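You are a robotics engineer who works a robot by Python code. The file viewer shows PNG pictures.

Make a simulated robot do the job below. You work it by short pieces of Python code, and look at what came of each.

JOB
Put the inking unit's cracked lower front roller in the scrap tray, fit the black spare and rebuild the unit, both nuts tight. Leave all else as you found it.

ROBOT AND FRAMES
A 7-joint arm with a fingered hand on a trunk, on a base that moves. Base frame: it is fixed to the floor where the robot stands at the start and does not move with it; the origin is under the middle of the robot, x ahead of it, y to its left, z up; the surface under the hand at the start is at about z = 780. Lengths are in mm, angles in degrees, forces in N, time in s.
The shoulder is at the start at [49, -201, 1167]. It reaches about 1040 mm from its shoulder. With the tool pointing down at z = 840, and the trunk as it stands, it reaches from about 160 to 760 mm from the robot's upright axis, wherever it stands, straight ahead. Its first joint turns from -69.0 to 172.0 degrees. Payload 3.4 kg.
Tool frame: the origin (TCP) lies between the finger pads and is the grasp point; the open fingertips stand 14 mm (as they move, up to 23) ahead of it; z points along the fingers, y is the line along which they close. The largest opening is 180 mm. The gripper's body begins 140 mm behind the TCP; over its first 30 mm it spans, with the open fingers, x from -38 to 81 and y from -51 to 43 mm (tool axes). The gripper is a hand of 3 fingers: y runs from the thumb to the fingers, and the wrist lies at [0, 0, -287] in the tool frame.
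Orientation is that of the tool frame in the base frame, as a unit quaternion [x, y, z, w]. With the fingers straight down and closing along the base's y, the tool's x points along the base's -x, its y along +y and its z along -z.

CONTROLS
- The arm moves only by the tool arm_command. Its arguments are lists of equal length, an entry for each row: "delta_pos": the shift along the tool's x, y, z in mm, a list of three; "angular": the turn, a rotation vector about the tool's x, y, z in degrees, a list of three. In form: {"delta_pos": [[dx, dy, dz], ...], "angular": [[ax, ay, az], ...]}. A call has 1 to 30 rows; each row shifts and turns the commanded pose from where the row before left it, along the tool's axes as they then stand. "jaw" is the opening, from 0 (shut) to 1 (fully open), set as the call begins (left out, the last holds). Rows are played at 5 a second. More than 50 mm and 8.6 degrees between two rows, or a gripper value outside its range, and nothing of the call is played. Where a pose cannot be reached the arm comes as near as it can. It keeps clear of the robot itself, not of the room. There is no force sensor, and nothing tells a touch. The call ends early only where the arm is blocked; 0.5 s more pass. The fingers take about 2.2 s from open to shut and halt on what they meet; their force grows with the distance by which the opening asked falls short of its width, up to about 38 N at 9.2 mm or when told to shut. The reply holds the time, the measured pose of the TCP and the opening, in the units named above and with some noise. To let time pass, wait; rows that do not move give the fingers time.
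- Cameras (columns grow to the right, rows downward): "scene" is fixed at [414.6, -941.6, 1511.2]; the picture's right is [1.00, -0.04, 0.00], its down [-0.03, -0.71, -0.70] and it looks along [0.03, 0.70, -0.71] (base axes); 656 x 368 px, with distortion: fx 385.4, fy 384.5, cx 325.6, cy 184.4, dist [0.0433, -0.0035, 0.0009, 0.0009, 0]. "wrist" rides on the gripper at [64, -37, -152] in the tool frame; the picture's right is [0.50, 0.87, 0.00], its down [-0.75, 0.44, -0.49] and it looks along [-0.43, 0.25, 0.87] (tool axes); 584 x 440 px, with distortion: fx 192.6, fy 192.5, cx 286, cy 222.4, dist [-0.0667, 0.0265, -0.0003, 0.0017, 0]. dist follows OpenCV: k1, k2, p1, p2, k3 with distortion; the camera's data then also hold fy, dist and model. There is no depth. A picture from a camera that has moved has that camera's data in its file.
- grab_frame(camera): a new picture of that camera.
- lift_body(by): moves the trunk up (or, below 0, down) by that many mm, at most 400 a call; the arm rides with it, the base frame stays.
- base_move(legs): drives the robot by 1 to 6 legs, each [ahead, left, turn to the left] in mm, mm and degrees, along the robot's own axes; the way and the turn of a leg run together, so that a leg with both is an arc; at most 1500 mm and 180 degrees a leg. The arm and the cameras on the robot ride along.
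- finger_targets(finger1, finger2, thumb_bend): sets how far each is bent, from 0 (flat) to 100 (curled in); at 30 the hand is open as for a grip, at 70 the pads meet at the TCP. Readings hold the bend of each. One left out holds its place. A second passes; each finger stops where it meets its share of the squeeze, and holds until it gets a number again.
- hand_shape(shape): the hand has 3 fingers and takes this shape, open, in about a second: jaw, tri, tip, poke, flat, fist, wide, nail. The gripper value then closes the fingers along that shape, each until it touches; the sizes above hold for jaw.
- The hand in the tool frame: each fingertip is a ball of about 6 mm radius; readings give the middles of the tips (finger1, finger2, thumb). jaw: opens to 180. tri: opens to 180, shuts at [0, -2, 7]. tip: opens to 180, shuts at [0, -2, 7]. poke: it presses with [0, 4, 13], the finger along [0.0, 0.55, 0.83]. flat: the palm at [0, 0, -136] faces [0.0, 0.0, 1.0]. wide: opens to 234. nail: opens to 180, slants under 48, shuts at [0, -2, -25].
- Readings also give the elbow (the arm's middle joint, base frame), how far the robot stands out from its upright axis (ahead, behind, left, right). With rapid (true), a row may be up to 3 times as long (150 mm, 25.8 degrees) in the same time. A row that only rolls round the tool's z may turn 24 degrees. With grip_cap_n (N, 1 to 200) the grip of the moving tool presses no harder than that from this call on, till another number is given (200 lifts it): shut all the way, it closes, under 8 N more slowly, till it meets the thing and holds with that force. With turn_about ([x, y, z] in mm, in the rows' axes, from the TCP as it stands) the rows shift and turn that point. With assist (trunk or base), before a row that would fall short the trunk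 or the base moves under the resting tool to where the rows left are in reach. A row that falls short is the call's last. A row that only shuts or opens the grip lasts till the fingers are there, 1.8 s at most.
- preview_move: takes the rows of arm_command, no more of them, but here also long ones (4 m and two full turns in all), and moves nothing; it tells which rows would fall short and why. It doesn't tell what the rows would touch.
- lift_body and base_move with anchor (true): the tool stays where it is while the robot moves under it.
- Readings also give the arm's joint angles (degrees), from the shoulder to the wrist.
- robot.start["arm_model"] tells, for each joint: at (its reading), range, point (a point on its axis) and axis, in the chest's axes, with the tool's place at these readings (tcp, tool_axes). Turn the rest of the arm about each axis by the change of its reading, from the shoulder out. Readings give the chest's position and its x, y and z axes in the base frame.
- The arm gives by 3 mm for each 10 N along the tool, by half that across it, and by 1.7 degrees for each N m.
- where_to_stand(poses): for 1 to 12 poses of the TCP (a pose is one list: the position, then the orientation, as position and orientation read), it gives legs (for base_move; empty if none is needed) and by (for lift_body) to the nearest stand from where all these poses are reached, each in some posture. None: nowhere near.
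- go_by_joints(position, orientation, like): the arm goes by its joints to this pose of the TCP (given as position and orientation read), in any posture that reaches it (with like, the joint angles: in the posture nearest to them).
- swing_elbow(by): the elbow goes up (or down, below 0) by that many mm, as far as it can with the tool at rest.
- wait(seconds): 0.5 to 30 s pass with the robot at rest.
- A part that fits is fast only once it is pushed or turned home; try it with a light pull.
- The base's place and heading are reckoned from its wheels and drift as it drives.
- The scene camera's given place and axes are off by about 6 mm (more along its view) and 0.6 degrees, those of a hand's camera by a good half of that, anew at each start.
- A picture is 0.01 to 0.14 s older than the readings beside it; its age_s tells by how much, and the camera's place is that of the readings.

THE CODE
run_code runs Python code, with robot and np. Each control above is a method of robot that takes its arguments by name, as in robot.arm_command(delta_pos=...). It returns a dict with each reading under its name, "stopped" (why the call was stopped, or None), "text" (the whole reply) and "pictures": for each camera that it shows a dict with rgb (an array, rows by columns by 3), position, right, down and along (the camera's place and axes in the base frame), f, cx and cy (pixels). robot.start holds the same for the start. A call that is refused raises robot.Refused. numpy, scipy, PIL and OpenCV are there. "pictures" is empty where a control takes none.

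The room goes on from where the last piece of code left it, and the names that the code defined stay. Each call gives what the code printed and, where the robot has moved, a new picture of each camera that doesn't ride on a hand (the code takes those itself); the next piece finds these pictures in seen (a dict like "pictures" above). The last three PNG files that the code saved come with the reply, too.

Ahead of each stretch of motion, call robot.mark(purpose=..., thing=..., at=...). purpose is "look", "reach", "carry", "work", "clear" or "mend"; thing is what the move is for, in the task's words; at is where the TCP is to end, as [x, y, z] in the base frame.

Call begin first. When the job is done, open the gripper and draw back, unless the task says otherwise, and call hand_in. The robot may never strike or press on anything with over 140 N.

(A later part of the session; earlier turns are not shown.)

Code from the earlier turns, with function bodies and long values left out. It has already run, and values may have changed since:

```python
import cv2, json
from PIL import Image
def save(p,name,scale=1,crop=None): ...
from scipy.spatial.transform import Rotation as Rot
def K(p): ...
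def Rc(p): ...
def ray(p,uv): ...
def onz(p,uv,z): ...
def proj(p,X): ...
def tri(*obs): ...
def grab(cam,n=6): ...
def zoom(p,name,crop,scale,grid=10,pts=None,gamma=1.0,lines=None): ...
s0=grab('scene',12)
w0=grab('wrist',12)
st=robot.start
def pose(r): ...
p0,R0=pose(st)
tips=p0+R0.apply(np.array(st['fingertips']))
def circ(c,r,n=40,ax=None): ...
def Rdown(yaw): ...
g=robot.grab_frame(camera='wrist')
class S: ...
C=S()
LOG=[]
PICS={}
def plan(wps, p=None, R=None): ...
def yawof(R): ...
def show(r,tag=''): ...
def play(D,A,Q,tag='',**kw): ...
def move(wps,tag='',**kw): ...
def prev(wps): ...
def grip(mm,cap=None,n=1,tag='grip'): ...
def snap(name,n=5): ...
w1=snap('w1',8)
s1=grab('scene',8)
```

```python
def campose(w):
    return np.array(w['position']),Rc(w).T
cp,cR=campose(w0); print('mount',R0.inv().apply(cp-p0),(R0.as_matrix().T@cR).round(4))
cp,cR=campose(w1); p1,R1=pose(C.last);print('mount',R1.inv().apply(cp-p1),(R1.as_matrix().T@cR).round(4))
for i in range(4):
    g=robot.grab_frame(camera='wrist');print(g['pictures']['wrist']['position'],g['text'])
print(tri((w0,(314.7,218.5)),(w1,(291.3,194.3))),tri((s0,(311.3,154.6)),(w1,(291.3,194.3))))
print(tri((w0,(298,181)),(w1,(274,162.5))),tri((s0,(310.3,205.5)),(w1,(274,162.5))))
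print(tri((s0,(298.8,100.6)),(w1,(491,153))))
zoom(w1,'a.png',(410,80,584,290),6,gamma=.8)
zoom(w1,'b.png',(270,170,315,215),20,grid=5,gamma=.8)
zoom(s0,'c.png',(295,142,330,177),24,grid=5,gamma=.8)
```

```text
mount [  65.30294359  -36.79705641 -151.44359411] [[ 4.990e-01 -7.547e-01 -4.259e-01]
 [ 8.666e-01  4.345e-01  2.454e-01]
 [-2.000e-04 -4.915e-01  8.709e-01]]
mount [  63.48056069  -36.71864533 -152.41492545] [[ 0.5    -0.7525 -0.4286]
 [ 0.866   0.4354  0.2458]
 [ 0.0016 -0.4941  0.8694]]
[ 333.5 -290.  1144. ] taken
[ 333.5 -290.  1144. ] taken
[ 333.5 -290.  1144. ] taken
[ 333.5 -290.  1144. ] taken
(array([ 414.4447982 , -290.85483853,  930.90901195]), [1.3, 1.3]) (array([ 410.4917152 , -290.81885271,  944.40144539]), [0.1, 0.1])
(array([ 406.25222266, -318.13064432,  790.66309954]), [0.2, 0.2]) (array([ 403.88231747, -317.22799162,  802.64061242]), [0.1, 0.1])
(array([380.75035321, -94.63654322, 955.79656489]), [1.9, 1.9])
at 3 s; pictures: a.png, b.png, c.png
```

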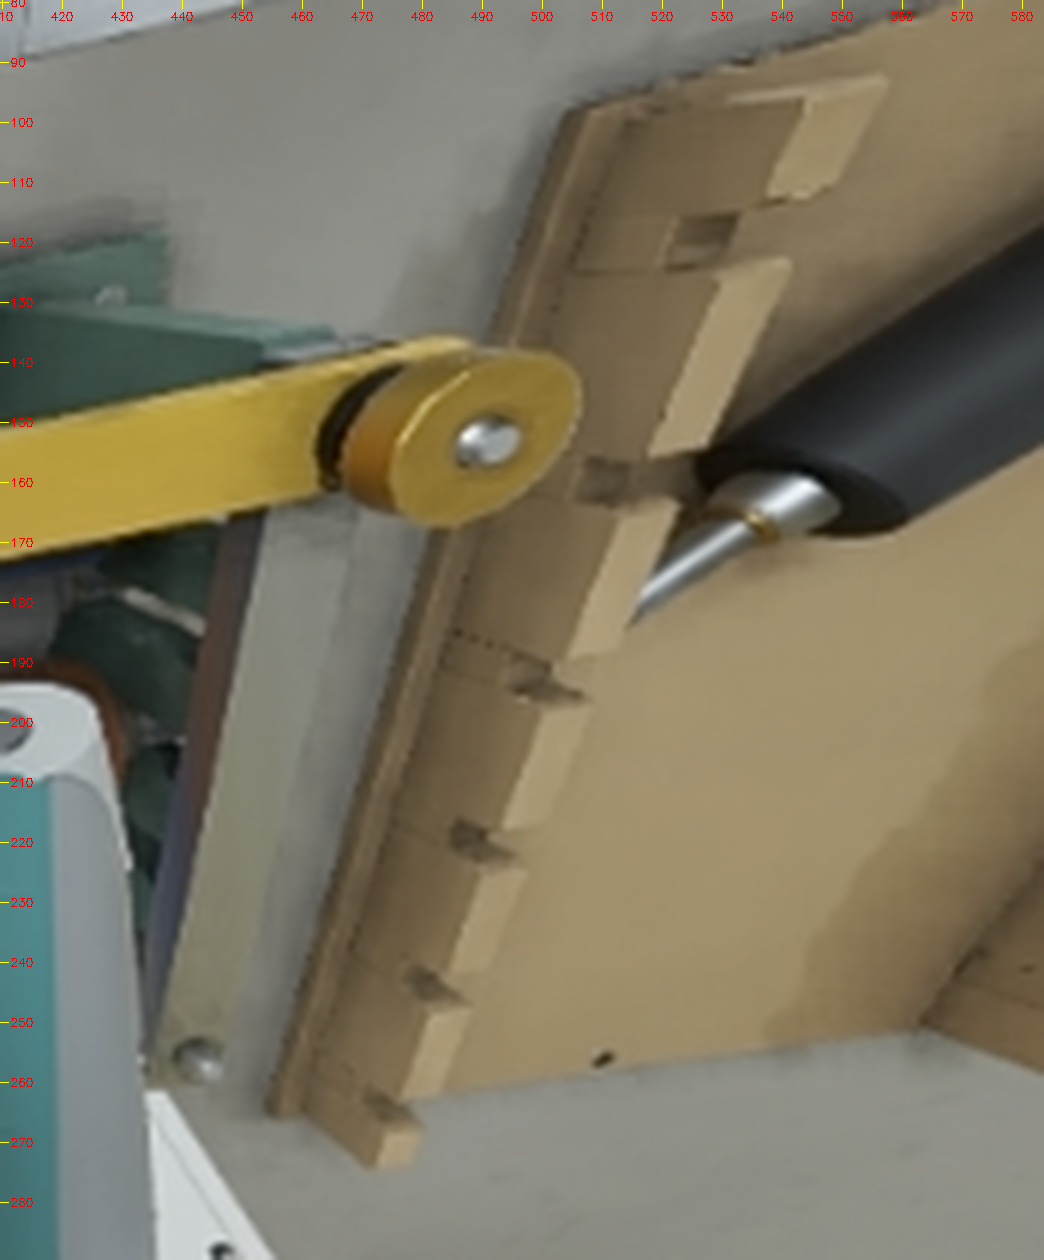

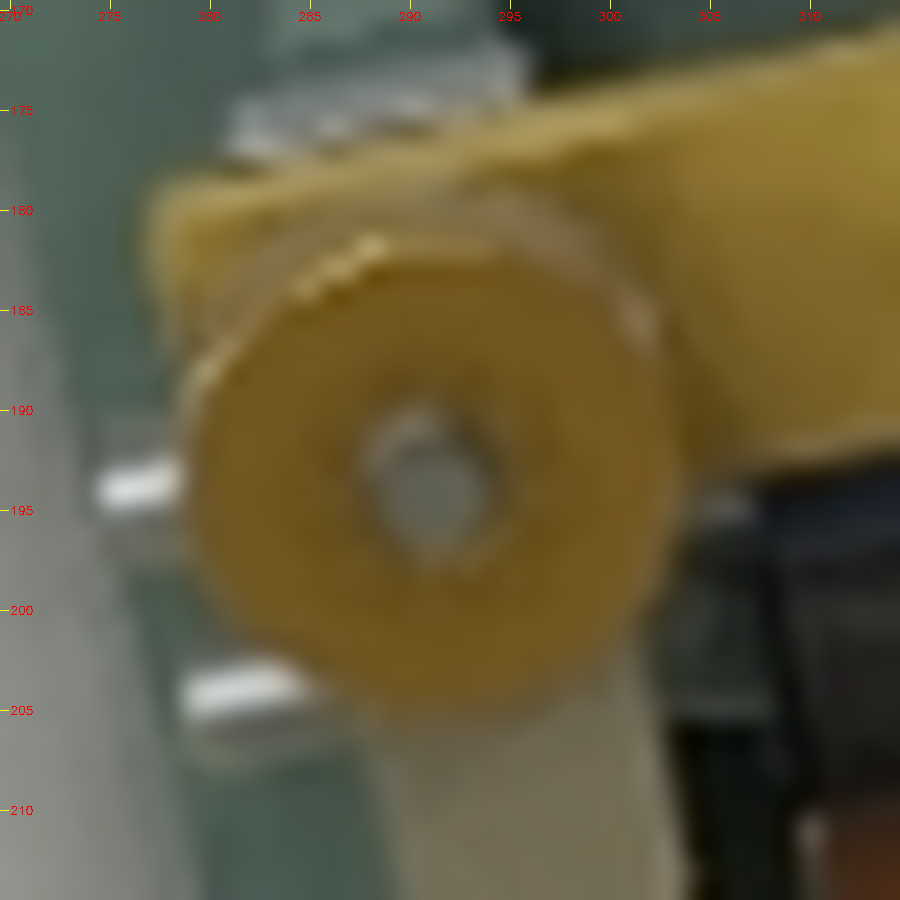

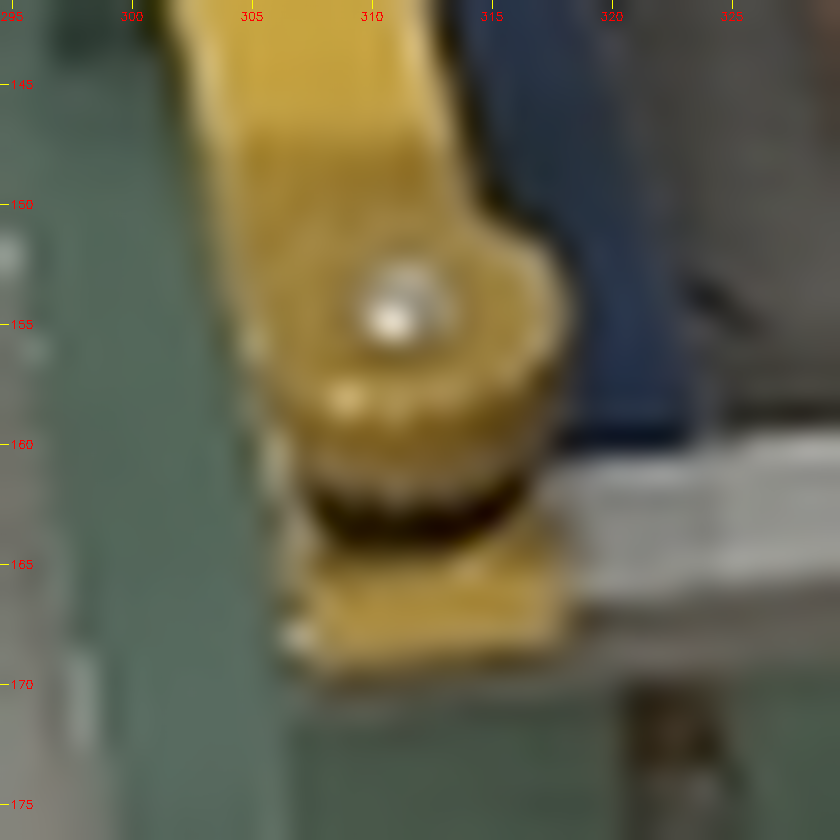

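```python
zoom(s0,'a.png',(345,20,575,330),4,grid=10,gamma=.9)
zoom(w0,'b.png',(130,150,380,420),4,grid=10,gamma=.9)
zoom(w1,'c.png',(160,200,560,440),3,grid=20,gamma=.9)
```

```text
at 3 s; pictures: a.png, b.png, c.png
```

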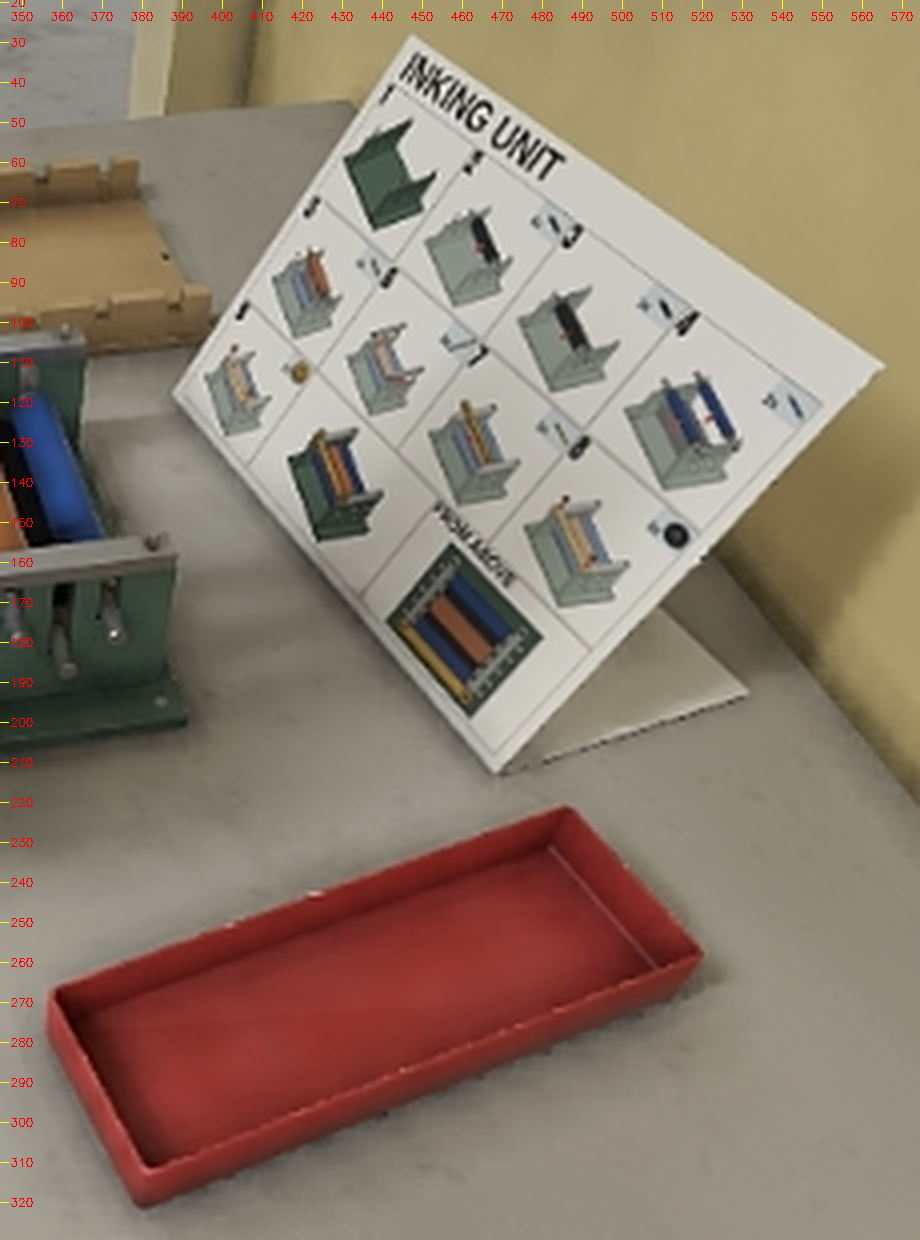

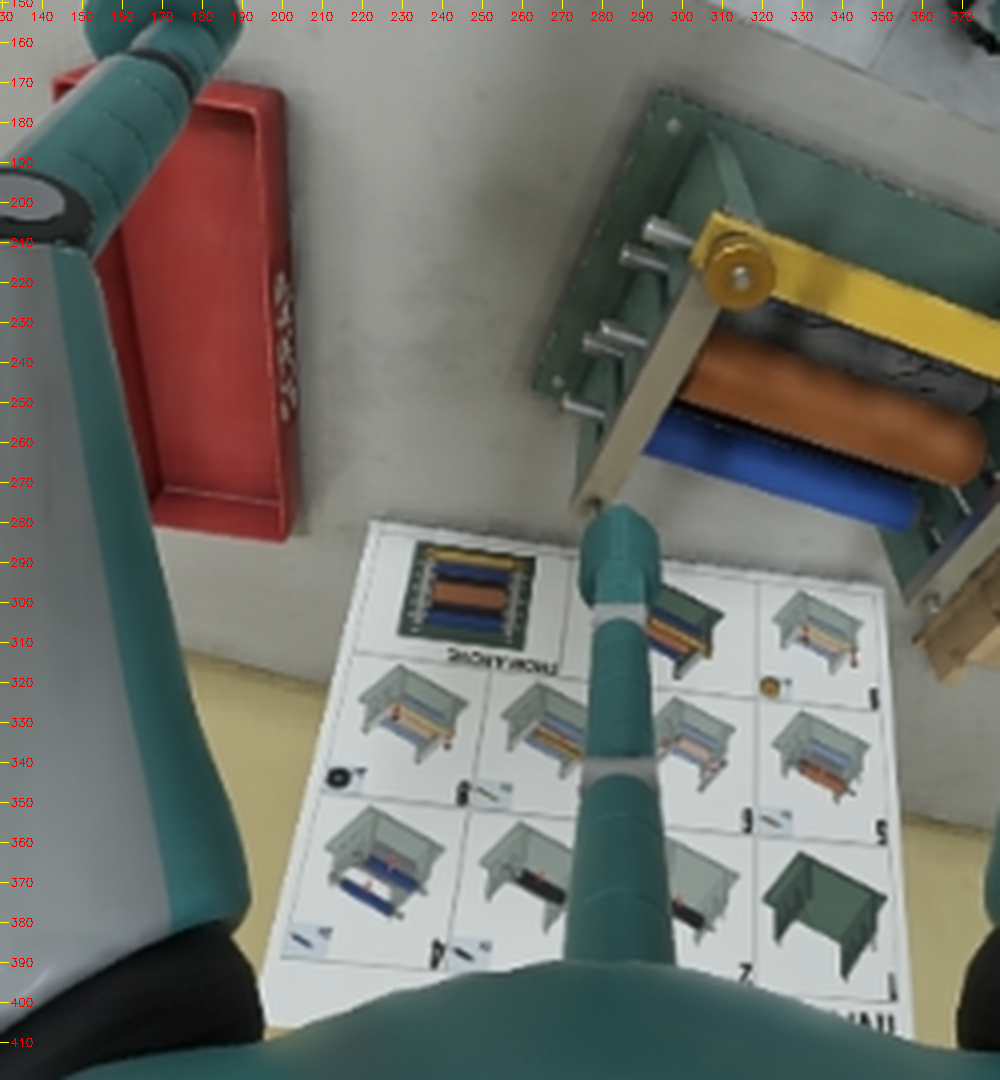

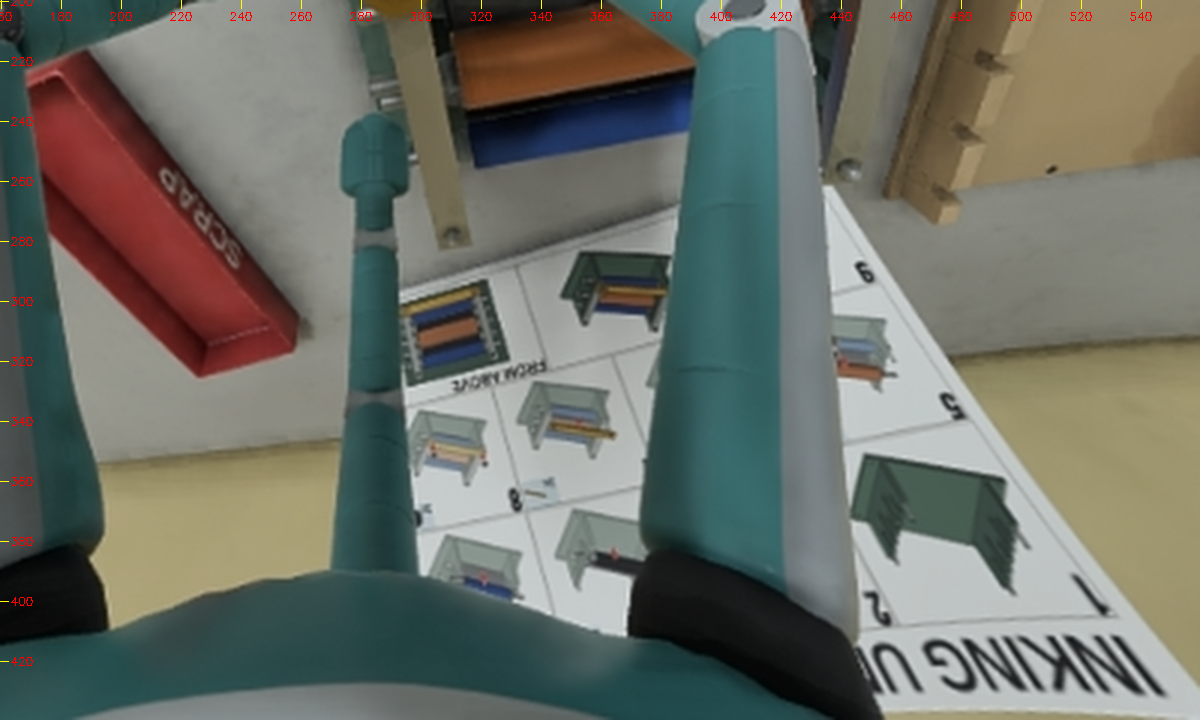

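```python
from scipy.optimize import least_squares
PICS['s']=s0
OBS={
'studN':{'s':(311.3,154.0),'w0':(314.7,218.7),'w1':(291.3,194.2)},
'studF':{'s':(298.8,100.3),'w1':(492.8,152.8)},
'pinN':{'s':(383,154),'w0':(278.2,277),'w1':(310.3,279.3)},
'pinF':{'s':(361,102),'w0':(363.2,300.6),'w1':(443.8,256.8)},
'scrNF':{'s':(310.3,205.5),'w0':(298,181),'w1':(274,162.5)},
'scrNR':{'s':(384.7,194.8),'w0':(269,245)},
'scrFF':{'w0':(394.5,220.5),'w1':(428.5,129.3)},
'rkR':{'s':(385.7,83.4),'w1':(510.2,256.1)},
'rkF':{'s':(284.5,94),'w0':(465.2,244.5)},
'trFR':{'s':(486.6,221.1),'w0':(201.1,284.9),'w1':(257.7,316.7)},
'trNR':{'s':(520.4,257.9),'w1':(226.3,325.3)},
'trFL':{'s':(357.1,267.4),'w0':(193.1,176.6)},
'cBN':{'s':(468.6,212.4),'w0':(222.4,279.6)},'cBF':{'s':(387.6,118.1),'w0':(350.6,295.9)},
'icN':{'s':(419.5,112.6),'w0':(322.1,321.4)},'icW':{'s':(513.6,153.6),'w0':(214.3,343.9)},
'faBF':{'s':(441.1,174.9),'w0':(263.6,288.6),'w1':(322,292.7)},'faTF':{'s':(457.4,154.9),'w0':(260.6,312.1),'w1':(330,320)},
'faTN':{'s':(480.9,178.9),'w0':(229.1,308.4),'w1':(295.3,328.3)},'faBN':{'s':(462.6,198.9),'w0':(233.9,284.6)},
'peak':{'s':(447.4,49.4),'w0':(340.9,395.1),'w1':(497.3,398)},
}
SAMEZ=[('studN','studF'),('pinN','pinF'),('scrNF','scrNR'),('scrNF','scrFF'),('rkR','rkF'),('trFR','trNR'),('trFR','trFL'),('cBN','cBF')]
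KNOWN={}
CAL={'w':np.zeros(6),'s':np.zeros(6)}
def corr(p,d=None):
    if d is None: d=CAL['s' if p['f']>300 else 'w']
    q=dict(p);R=Rc(p).T;q['position']=np.array(p['position'])+R@d[:3];R2=R@Rot.from_rotvec(np.radians(d[3:])).as_matrix()
    q['right'],q['down'],q['along']=R2.T;return q
def BA(fs=0.4,fr=0.06,verbose=True):
    global PTS,FR
    names=list(OBS);frames=sorted({f for o in OBS.values() for f in o if f!='s'})
    X0=np.array([tri(*[(corr(PICS[f]),uv) for f,uv in OBS[n].items()])[0] for n in names])
    byf={f:([i for i,n in enumerate(names) if f in OBS[n]],np.array([OBS[n][f] for n in names if f in OBS[n]])) for f in frames+['s']}
    nf=len(frames)
    def res(x,det=False):
        dw,ds=x[:6],x[6:12];df=x[12:12+6*nf].reshape(-1,6);X=x[12+6*nf:].reshape(-1,3);r=[];dd={}
        for f,(idx,uv) in byf.items():
            c=corr(PICS[f],ds if f=='s' else dw+df[frames.index(f)]);e=proj(c,X[idx])-uv;r.append(e.ravel()/.4);dd[f]={names[i]:e[k].round(1).tolist() for k,i in enumerate(idx) if np.abs(e[k]).max()>.7}
        if det: return dd
        r+=[dw/[3,3,4,.35,.35,.35],ds/[6,6,9,.6,.6,.6],(df/[fs,fs,fs,fr,fr,fr]).ravel(),[(X[names.index(a),2]-X[names.index(b),2])/.5 for a,b in SAMEZ]]
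        for n,(v,sg) in KNOWN.items(): r.append((X[names.index(n)]-v)/sg)
        return np.concatenate(r)
    o=least_squares(res,np.r_[CAL['w'],CAL['s'],np.zeros(6*nf),X0.ravel()],loss='soft_l1',f_scale=1.5)
    x=o.x;CAL['w'],CAL['s']=x[:6],x[6:12];cov=np.linalg.inv(o.jac.T@o.jac);sd=np.sqrt(np.diag(cov))
    PTS=dict(zip(names,x[12+6*nf:].reshape(-1,3)));FR=dict(zip(frames,x[12:12+6*nf].reshape(-1,6)))
    print('w',x[:6].round(2),sd[:6].round(2),'\ns',x[6:12].round(2),sd[6:12].round(2),'cost',round(o.cost,1),len(o.fun)-len(x));print(res(x,True))
    if verbose:
        for i,n in enumerate(names): print(n,PTS[n].round(1),sd[12+6*nf+3*i:15+6*nf+3*i].round(1))
BA()
```

```text
w [-1.98  1.04 -0.42 -0.27  0.06  0.2 ] [1.85 2.38 3.25 0.16 0.21 0.27] 
s [ 3.25  2.77  3.2  -0.26  0.02  0.13] [3.89 3.89 6.71 0.21 0.25 0.25] cost 12.7 47
{'w0': {}, 'w1': {}, 's': {}}
studN [ 414.5 -292.8  938.1] [1.6 1.8 4.3]
studF [385.7 -76.9 938.1] [2.3 3.7 4.3]
pinN [ 580.1 -271.2  912.1] [2.2 2.  4.5]
pinF [551.8 -55.9 912. ] [2.5 3.7 4.6]
scrNF [ 407.6 -319.3  796.1] [1.7 1.8 5.3]
scrNR [ 594.2 -294.   796.2] [2.3 2.2 5.3]
scrFF [373.3 -55.  796.1] [2.5 3.8 5.3]
rkR [675.8 227.  793.4] [4.8 8.6 6.9]
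rkF [329.3 180.4 793.5] [3.6 8.1 6.9]
trFR [ 802.1 -408.7  824. ] [3.8 2.4 5. ]
trNR [ 838.  -506.8  823.8] [4.2 2.8 5. ]
trFL [ 499.7 -517.4  824. ] [1.8 2.  5. ]
cBN [ 786.4 -356.2  791.4] [3.9 2.6 5.6]
cBF [652.1  33.1 791.3] [3.5 5.2 5.7]
icN [722.4 -45.3 864.6] [3.9 4.9 5.6]
icW [ 860.5 -311.4  937.6] [4.5 2.8 4.6]
faBF [ 750.3 -232.7  799.4] [3.6 2.8 5.5]
faTF [ 781.5 -221.7  858.3] [3.8 2.9 5. ]
faTN [ 812.5 -308.5  857.2] [4.  2.6 5. ]
faBN [ 780.8 -319.1  799.1] [3.9 2.7 5.7]
peak [ 787.4   32.4 1012.8] [4.4 5.  4.4]
at 3 s; pictures: none, as the robot has not moved
```

```python
def cam(f):
    if f=='s' or (isinstance(f,dict) and f['f']>300): return corr(PICS['s'] if f=='s' else f)
    if isinstance(f,dict): return corr(f)
    return corr(PICS[f],CAL['w']+FR.get(f,0))
def stack(c,z):
    return [circ((c[0],c[1],z),3),circ((c[0],c[1],z-3),14.5),circ((c[0],c[1],z-15),14.5),circ((c[0],c[1],z-21),11)]
c=cam('w1');L=stack(PTS['studF'],PTS['studF'][2]);zoom(c,'a.png',(450,120,520,180),14,lines=[proj(c,l) for l in L],gamma=.7)
c=cam('s');L=stack(PTS['studN'],PTS['studN'][2]);zoom(c,'b.png',(295,142,330,177),24,grid=5,lines=[proj(c,l) for l in L],gamma=.7)
c=cam('w1');zoom(c,'c.png',(270,170,315,215),18,grid=5,lines=[proj(c,l) for l in L],gamma=.7)
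```

```text
at 3 s; pictures: a.png, b.png, c.png
```

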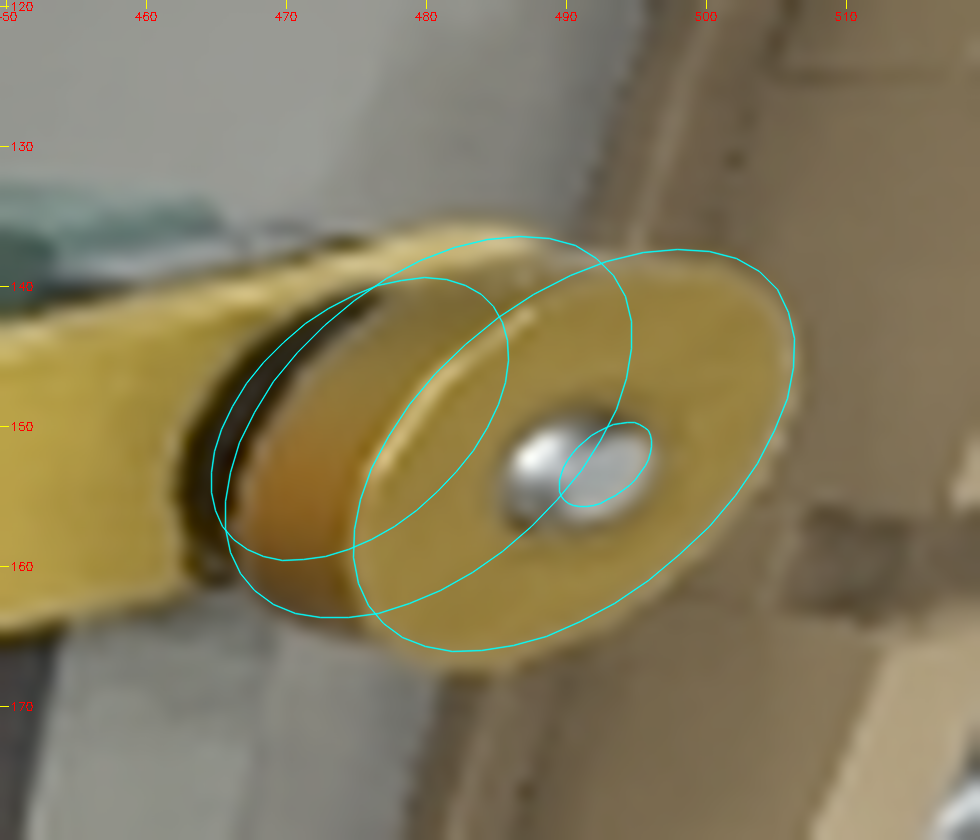

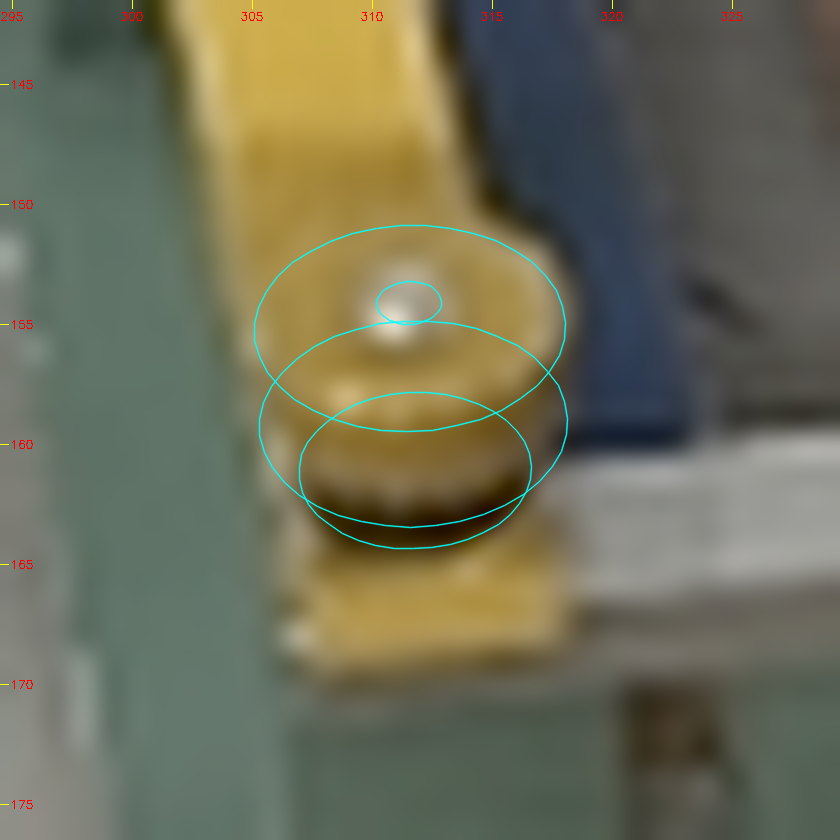

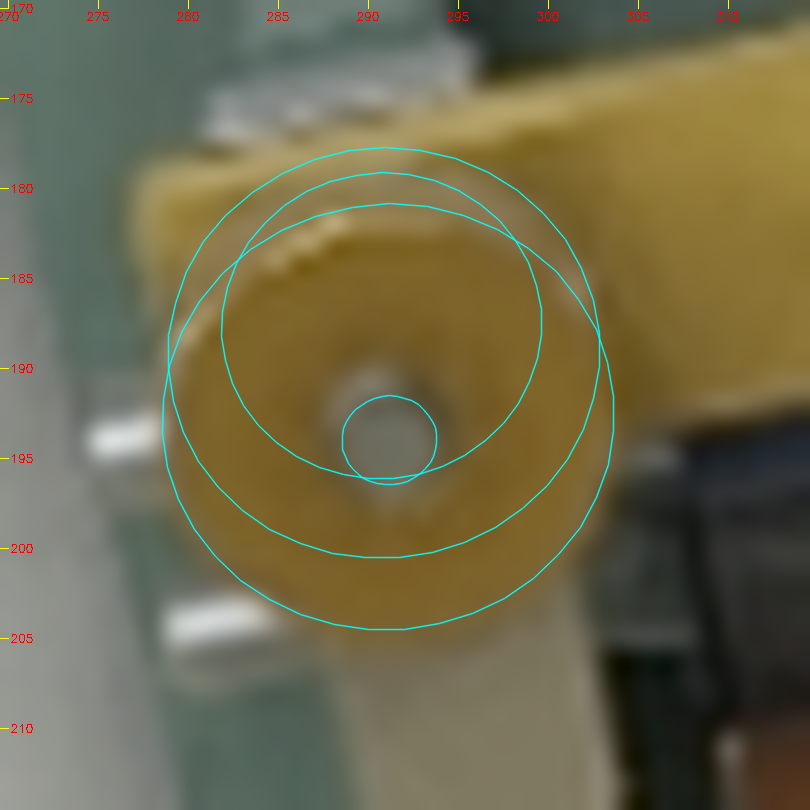

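```python
MT=np.array([64.,-37.,-152.]); a=np.array([0.5,np.sqrt(3)/2,0]);
cp,cR=campose(w1)
# nominal mount rotation: right=(.5,.866,0), tilt found from the data
def mountR(t):
    r=np.array([.5,np.sqrt(3)/2,0]);h=np.array([-np.sqrt(3)/2,.5,0]);al=h*np.sin(t)+np.array([0,0,1])*np.cos(t);return np.c_[r,np.cross(al,r),al]
MR=mountR(np.radians(29.5));print(MR.round(4))
def tcp_of(w):
    cp,cR=campose(w);R=Rot.from_matrix(cR@MR.T);return cp-R.apply(MT),R
for n in('w0','w1'):
    p,R=tcp_of(PICS[n]);print(n,p.round(2),np.degrees((R*PICS[n]['cmd'][1].inv()).as_rotvec()).round(2),PICS[n]['cmd'][0],PICS[n]['read']['position'])
p,R=tcp_of(w1)
def fingerplane(sp,p,R,ang,name,rr=(-10,110),zz=(-150,35),sc=5):
    e=R.apply([np.cos(np.radians(ang)),np.sin(np.radians(ang)),0]);ez=R.apply([0,0,1])
    r,z=np.meshgrid(np.arange(rr[0],rr[1],1/sc),np.arange(zz[0],zz[1],1/sc))
    uv=proj(cam(sp),(p+r.reshape(-1,1)*e+z.reshape(-1,1)*ez)).astype(np.float32).reshape(r.shape+(2,))
    im=cv2.remap(sp['rgb'],uv[...,0],uv[...,1],cv2.INTER_CUBIC).copy()
    for x in range(0,rr[1],10): cv2.line(im,((x-rr[0])*sc,0),((x-rr[0])*sc,im.shape[0]),(255,255,255),1);cv2.putText(im,str(x),((x-rr[0])*sc,12),0,.4,(255,0,0),1)
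    for y in range(zz[0],zz[1],10): cv2.line(im,(0,(y-zz[0])*sc),(im.shape[1],(y-zz[0])*sc),(255,255,255),1);cv2.putText(im,str(y),(0,(y-zz[0])*sc),0,.4,(255,0,0),1)
    Image.fromarray(im).save(name)
fingerplane(s1,p,R,150,'a.png')
fingerplane(s0,*tcp_of(w0),30,'b.png',rr=(0,130))
```

```text
[[ 0.5    -0.7538 -0.4265]
 [ 0.866   0.4352  0.2462]
 [ 0.     -0.4924  0.8704]]
w0 [ 371.19 -369.83 1056.57] [-0.02  0.06 -0.07] [ 372.6 -369.9 1057.2] [372.6, -369.9, 1057.2]
w1 [ 406.86 -296.24  991.85] [-0.03  0.12  0.2 ] [ 408. -297.  990.] [406.0, -295.9, 991.3]
at 3 s; pictures: a.png, b.png
```

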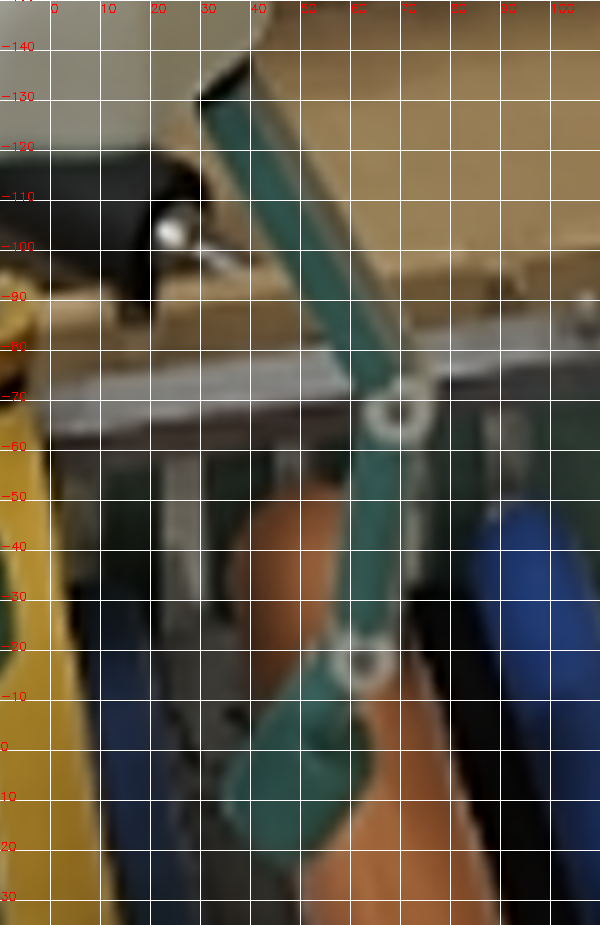

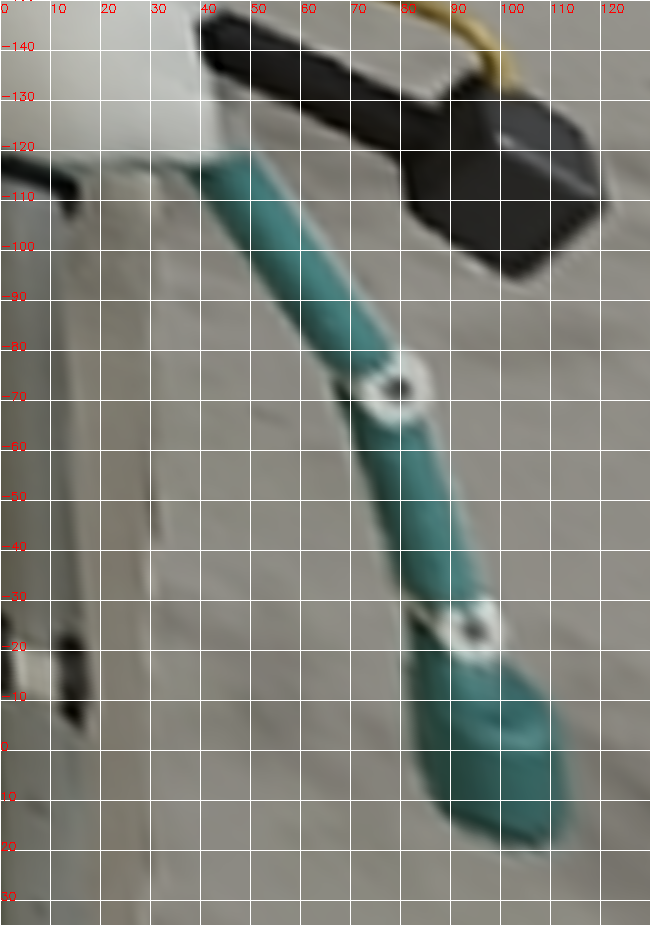

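```python
def here():
    return tcp_of(robot.grab_frame(camera='wrist')['pictures']['wrist'])
def off():
    p,R=here(); return p-C.p
def aim(X): return np.array(X,float)-off()
robot.mark(purpose='reach',thing='near nut',at=[414.5,-292.8,938])
move([(aim((414.5,-292.8,948)),Rdown(-35),12)],'toN',jaw=50/180)
print(here()[0].round(2),C.last['fingertips'])
w2=snap('w2',6); s2=grab('scene',8)
c=cam(w2);L=stack(PTS['studN'],PTS['studN'][2])
zoom(c,'a.png',(230,160,345,275),9,gamma=.8,pts=proj(c,PTS['studN']))
zoom(w2,'b.png',(0,0,584,440),2,grid=20,pts=proj(c,list(PTS.values())))
zoom(s2,'c.png',(280,120,350,190),14,gamma=.8)
```

```text
toN t 4.1 p [ 414.6 -293.4  946.6] err [-1.   0.2  0.5] rerr [-0.04  0.25  0.2 ] yaw -34.8 gap 48.8 bend [59.0, 59.0, 59.0] J [-14.3, 130.4, 9.9, 119.4, -61.0, 61.4, 157.4] 
[ 415.23 -292.65  946.56] [[27.4, 16.5, 6.7], [-27.2, 16.3, 6.3], [0.1, -30.5, 7.7]]
at 4 s; pictures: scene, a.png, b.png, c.png
```

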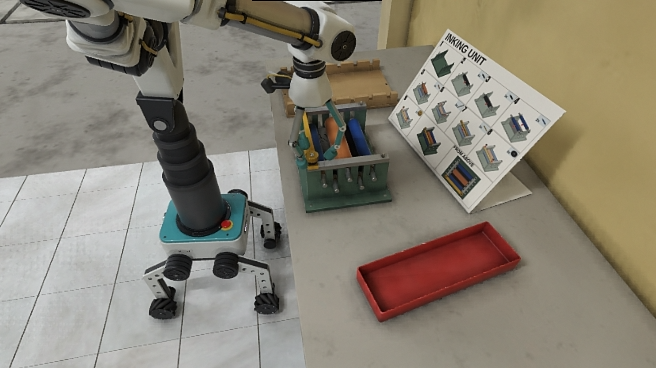

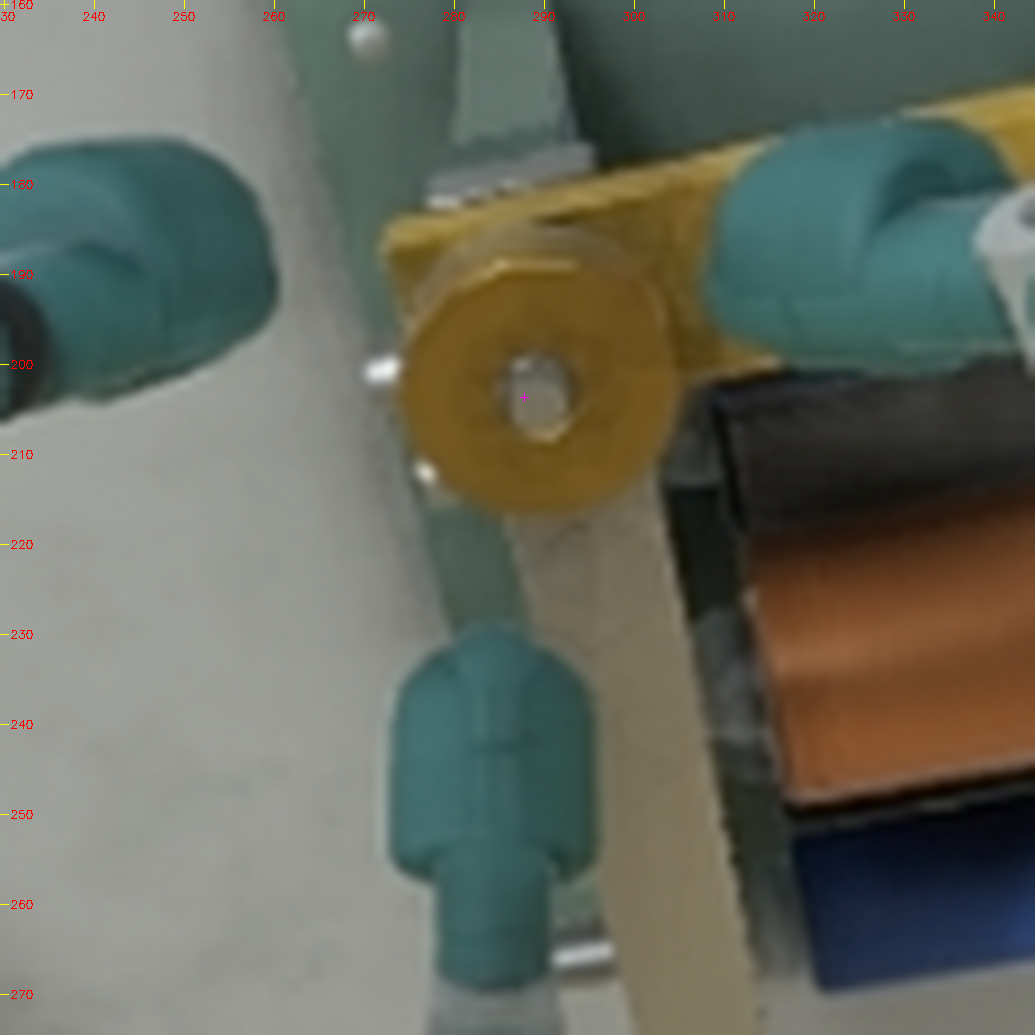

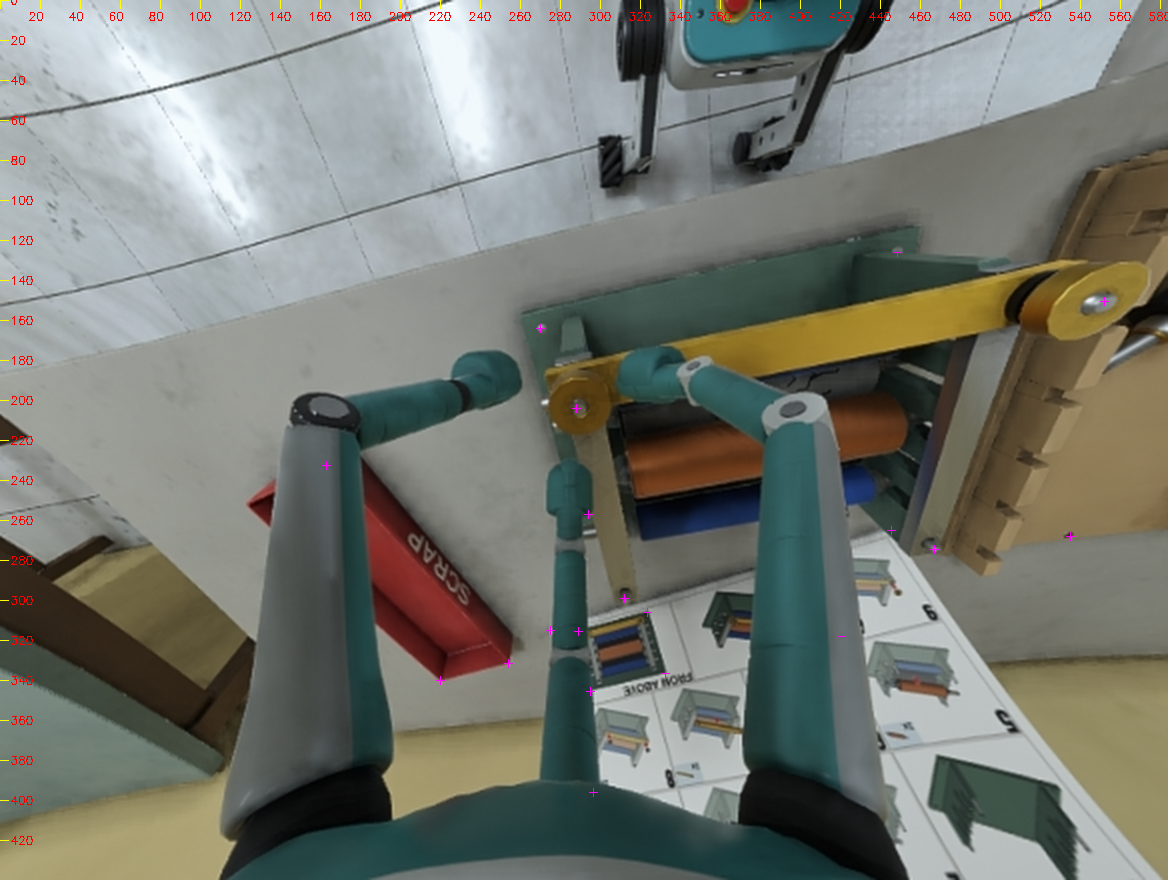

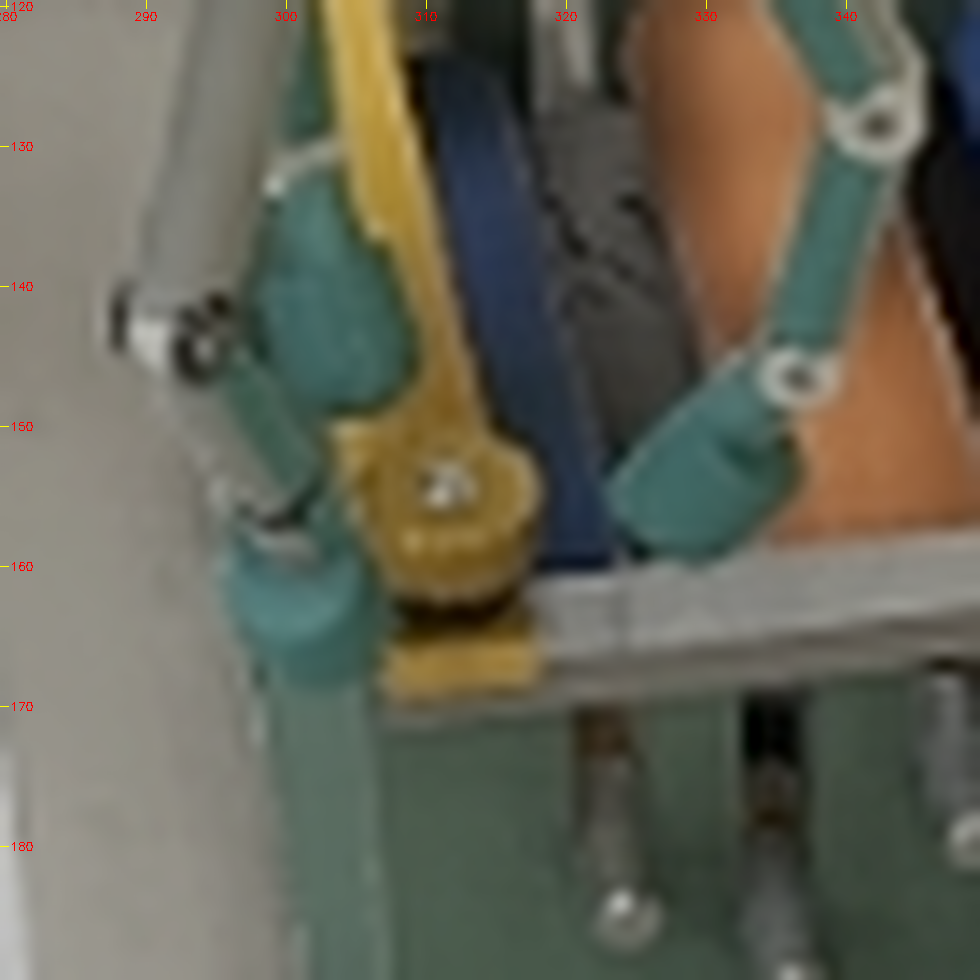

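```python
def tipsheet(names,fn,d=None):
    rows=[]
    for n in names:
        w=PICS[n];p,R=tcp_of(w);c=corr(w,d if d is not None else CAL['w']);T=np.array(w['read']['fingertips'])
        # symmetrise the noisy readings
        r=np.mean(np.hypot(T[:,0],T[:,1]));z=T[:,2].mean()
        T=np.array([[r*np.cos(np.radians(a)),r*np.sin(np.radians(a)),z] for a in(30,150,270)]);print(n,r,z)
        row=[]
        for t in p+R.apply(T):
            uv=proj(c,t)[0];u,v=np.round(uv).astype(int)
            zoom(c,'t.png',(u-15,v-15,u+15,v+15),12,grid=5,lines=[proj(c,circ(t,6,ax=t-c['position']))],gamma=.8);row.append(np.array(Image.open('t.png')))
        rows.append(np.hstack(row))
    Image.fromarray(np.vstack(rows)).save(fn)
tipsheet(['w0','w1','w2'],'a.png',np.array([1.5,0,0,0,0,0.]))
```

```text
w0 96.05980970390276 6.6000000000000005
w1 40.66798057612519 6.8999999999999995
w2 31.398261491281904 6.8999999999999995
at 4 s; pictures: t.png, a.png
```

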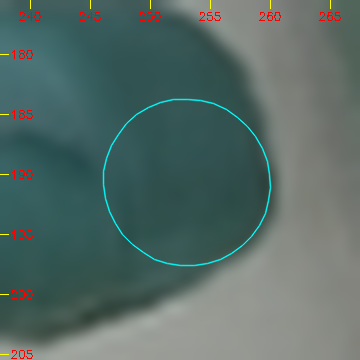

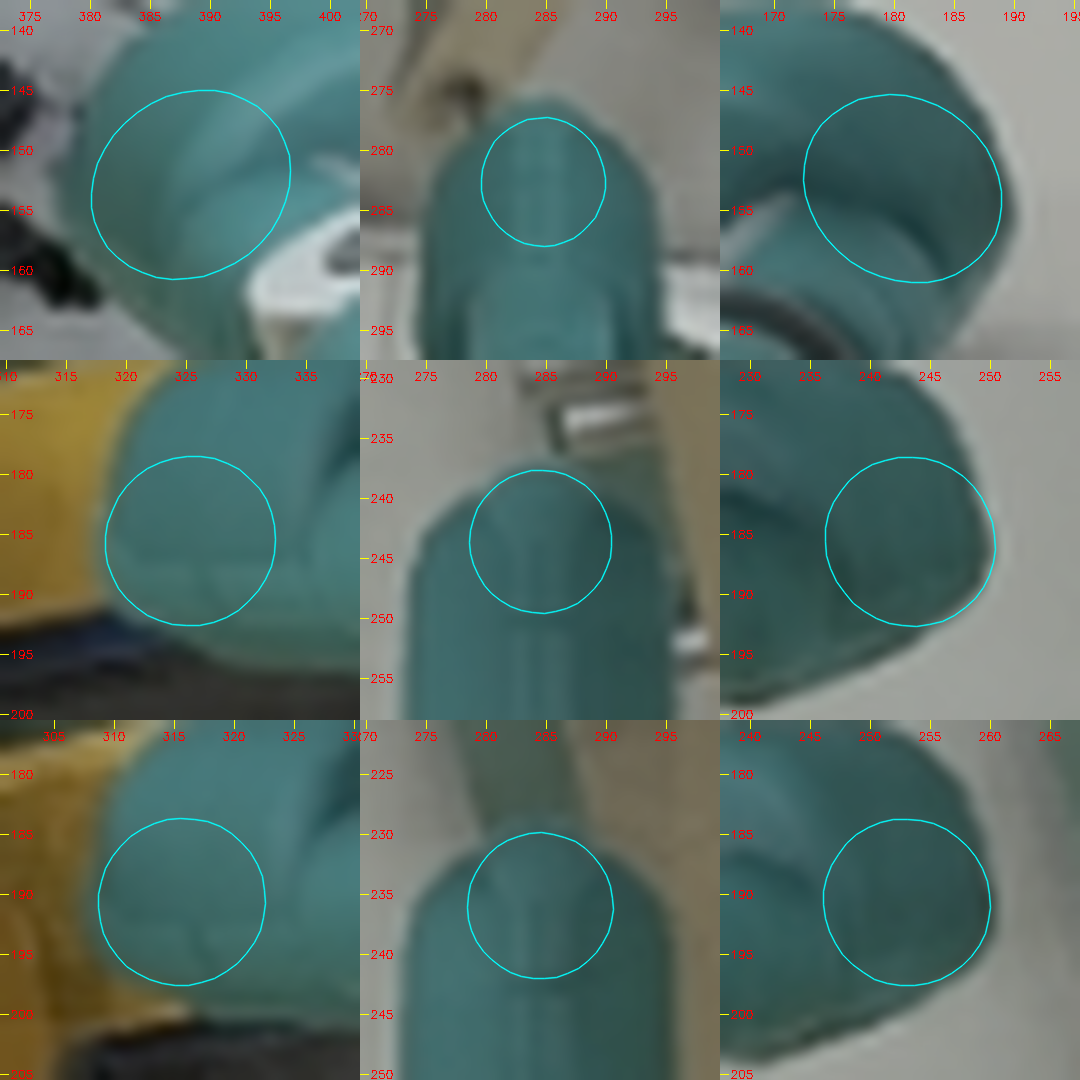

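```python
def sheet(f,names,fn,h=10,sc=12,cols=5,gamma=.8):
    c=cam(f) if not isinstance(f,str) or f in FR or f=='s' else corr(PICS[f]);T=[]
    for n in names:
        uv=proj(c,PTS[n])[0];u,v=np.round(uv).astype(int)
        if not(h<=u<c['rgb'].shape[1]-h and h<=v<c['rgb'].shape[0]-h): continue
        zoom(c,'/tmp/t.png',(u-h,v-h,u+h,v+h),sc,grid=5,pts=[uv],gamma=gamma);im=np.array(Image.open('/tmp/t.png')).copy()
        cv2.putText(im,'%s %.1f,%.1f'%(n,*uv),(30,2*h*sc-6),0,.5,(0,255,0),1);T.append(im)
    while len(T)%cols:T.append(T[0]*0)
    Image.fromarray(np.vstack([np.hstack(T[i:i+cols]) for i in range(0,len(T),cols)])).save(fn)
sheet('w2',['studN','studF','pinN','pinF','scrNF','scrFF','rkR','trFR','trNR','faBF'],'a.png')
```

```text
at 4 s; pictures: t.png, a.png
```

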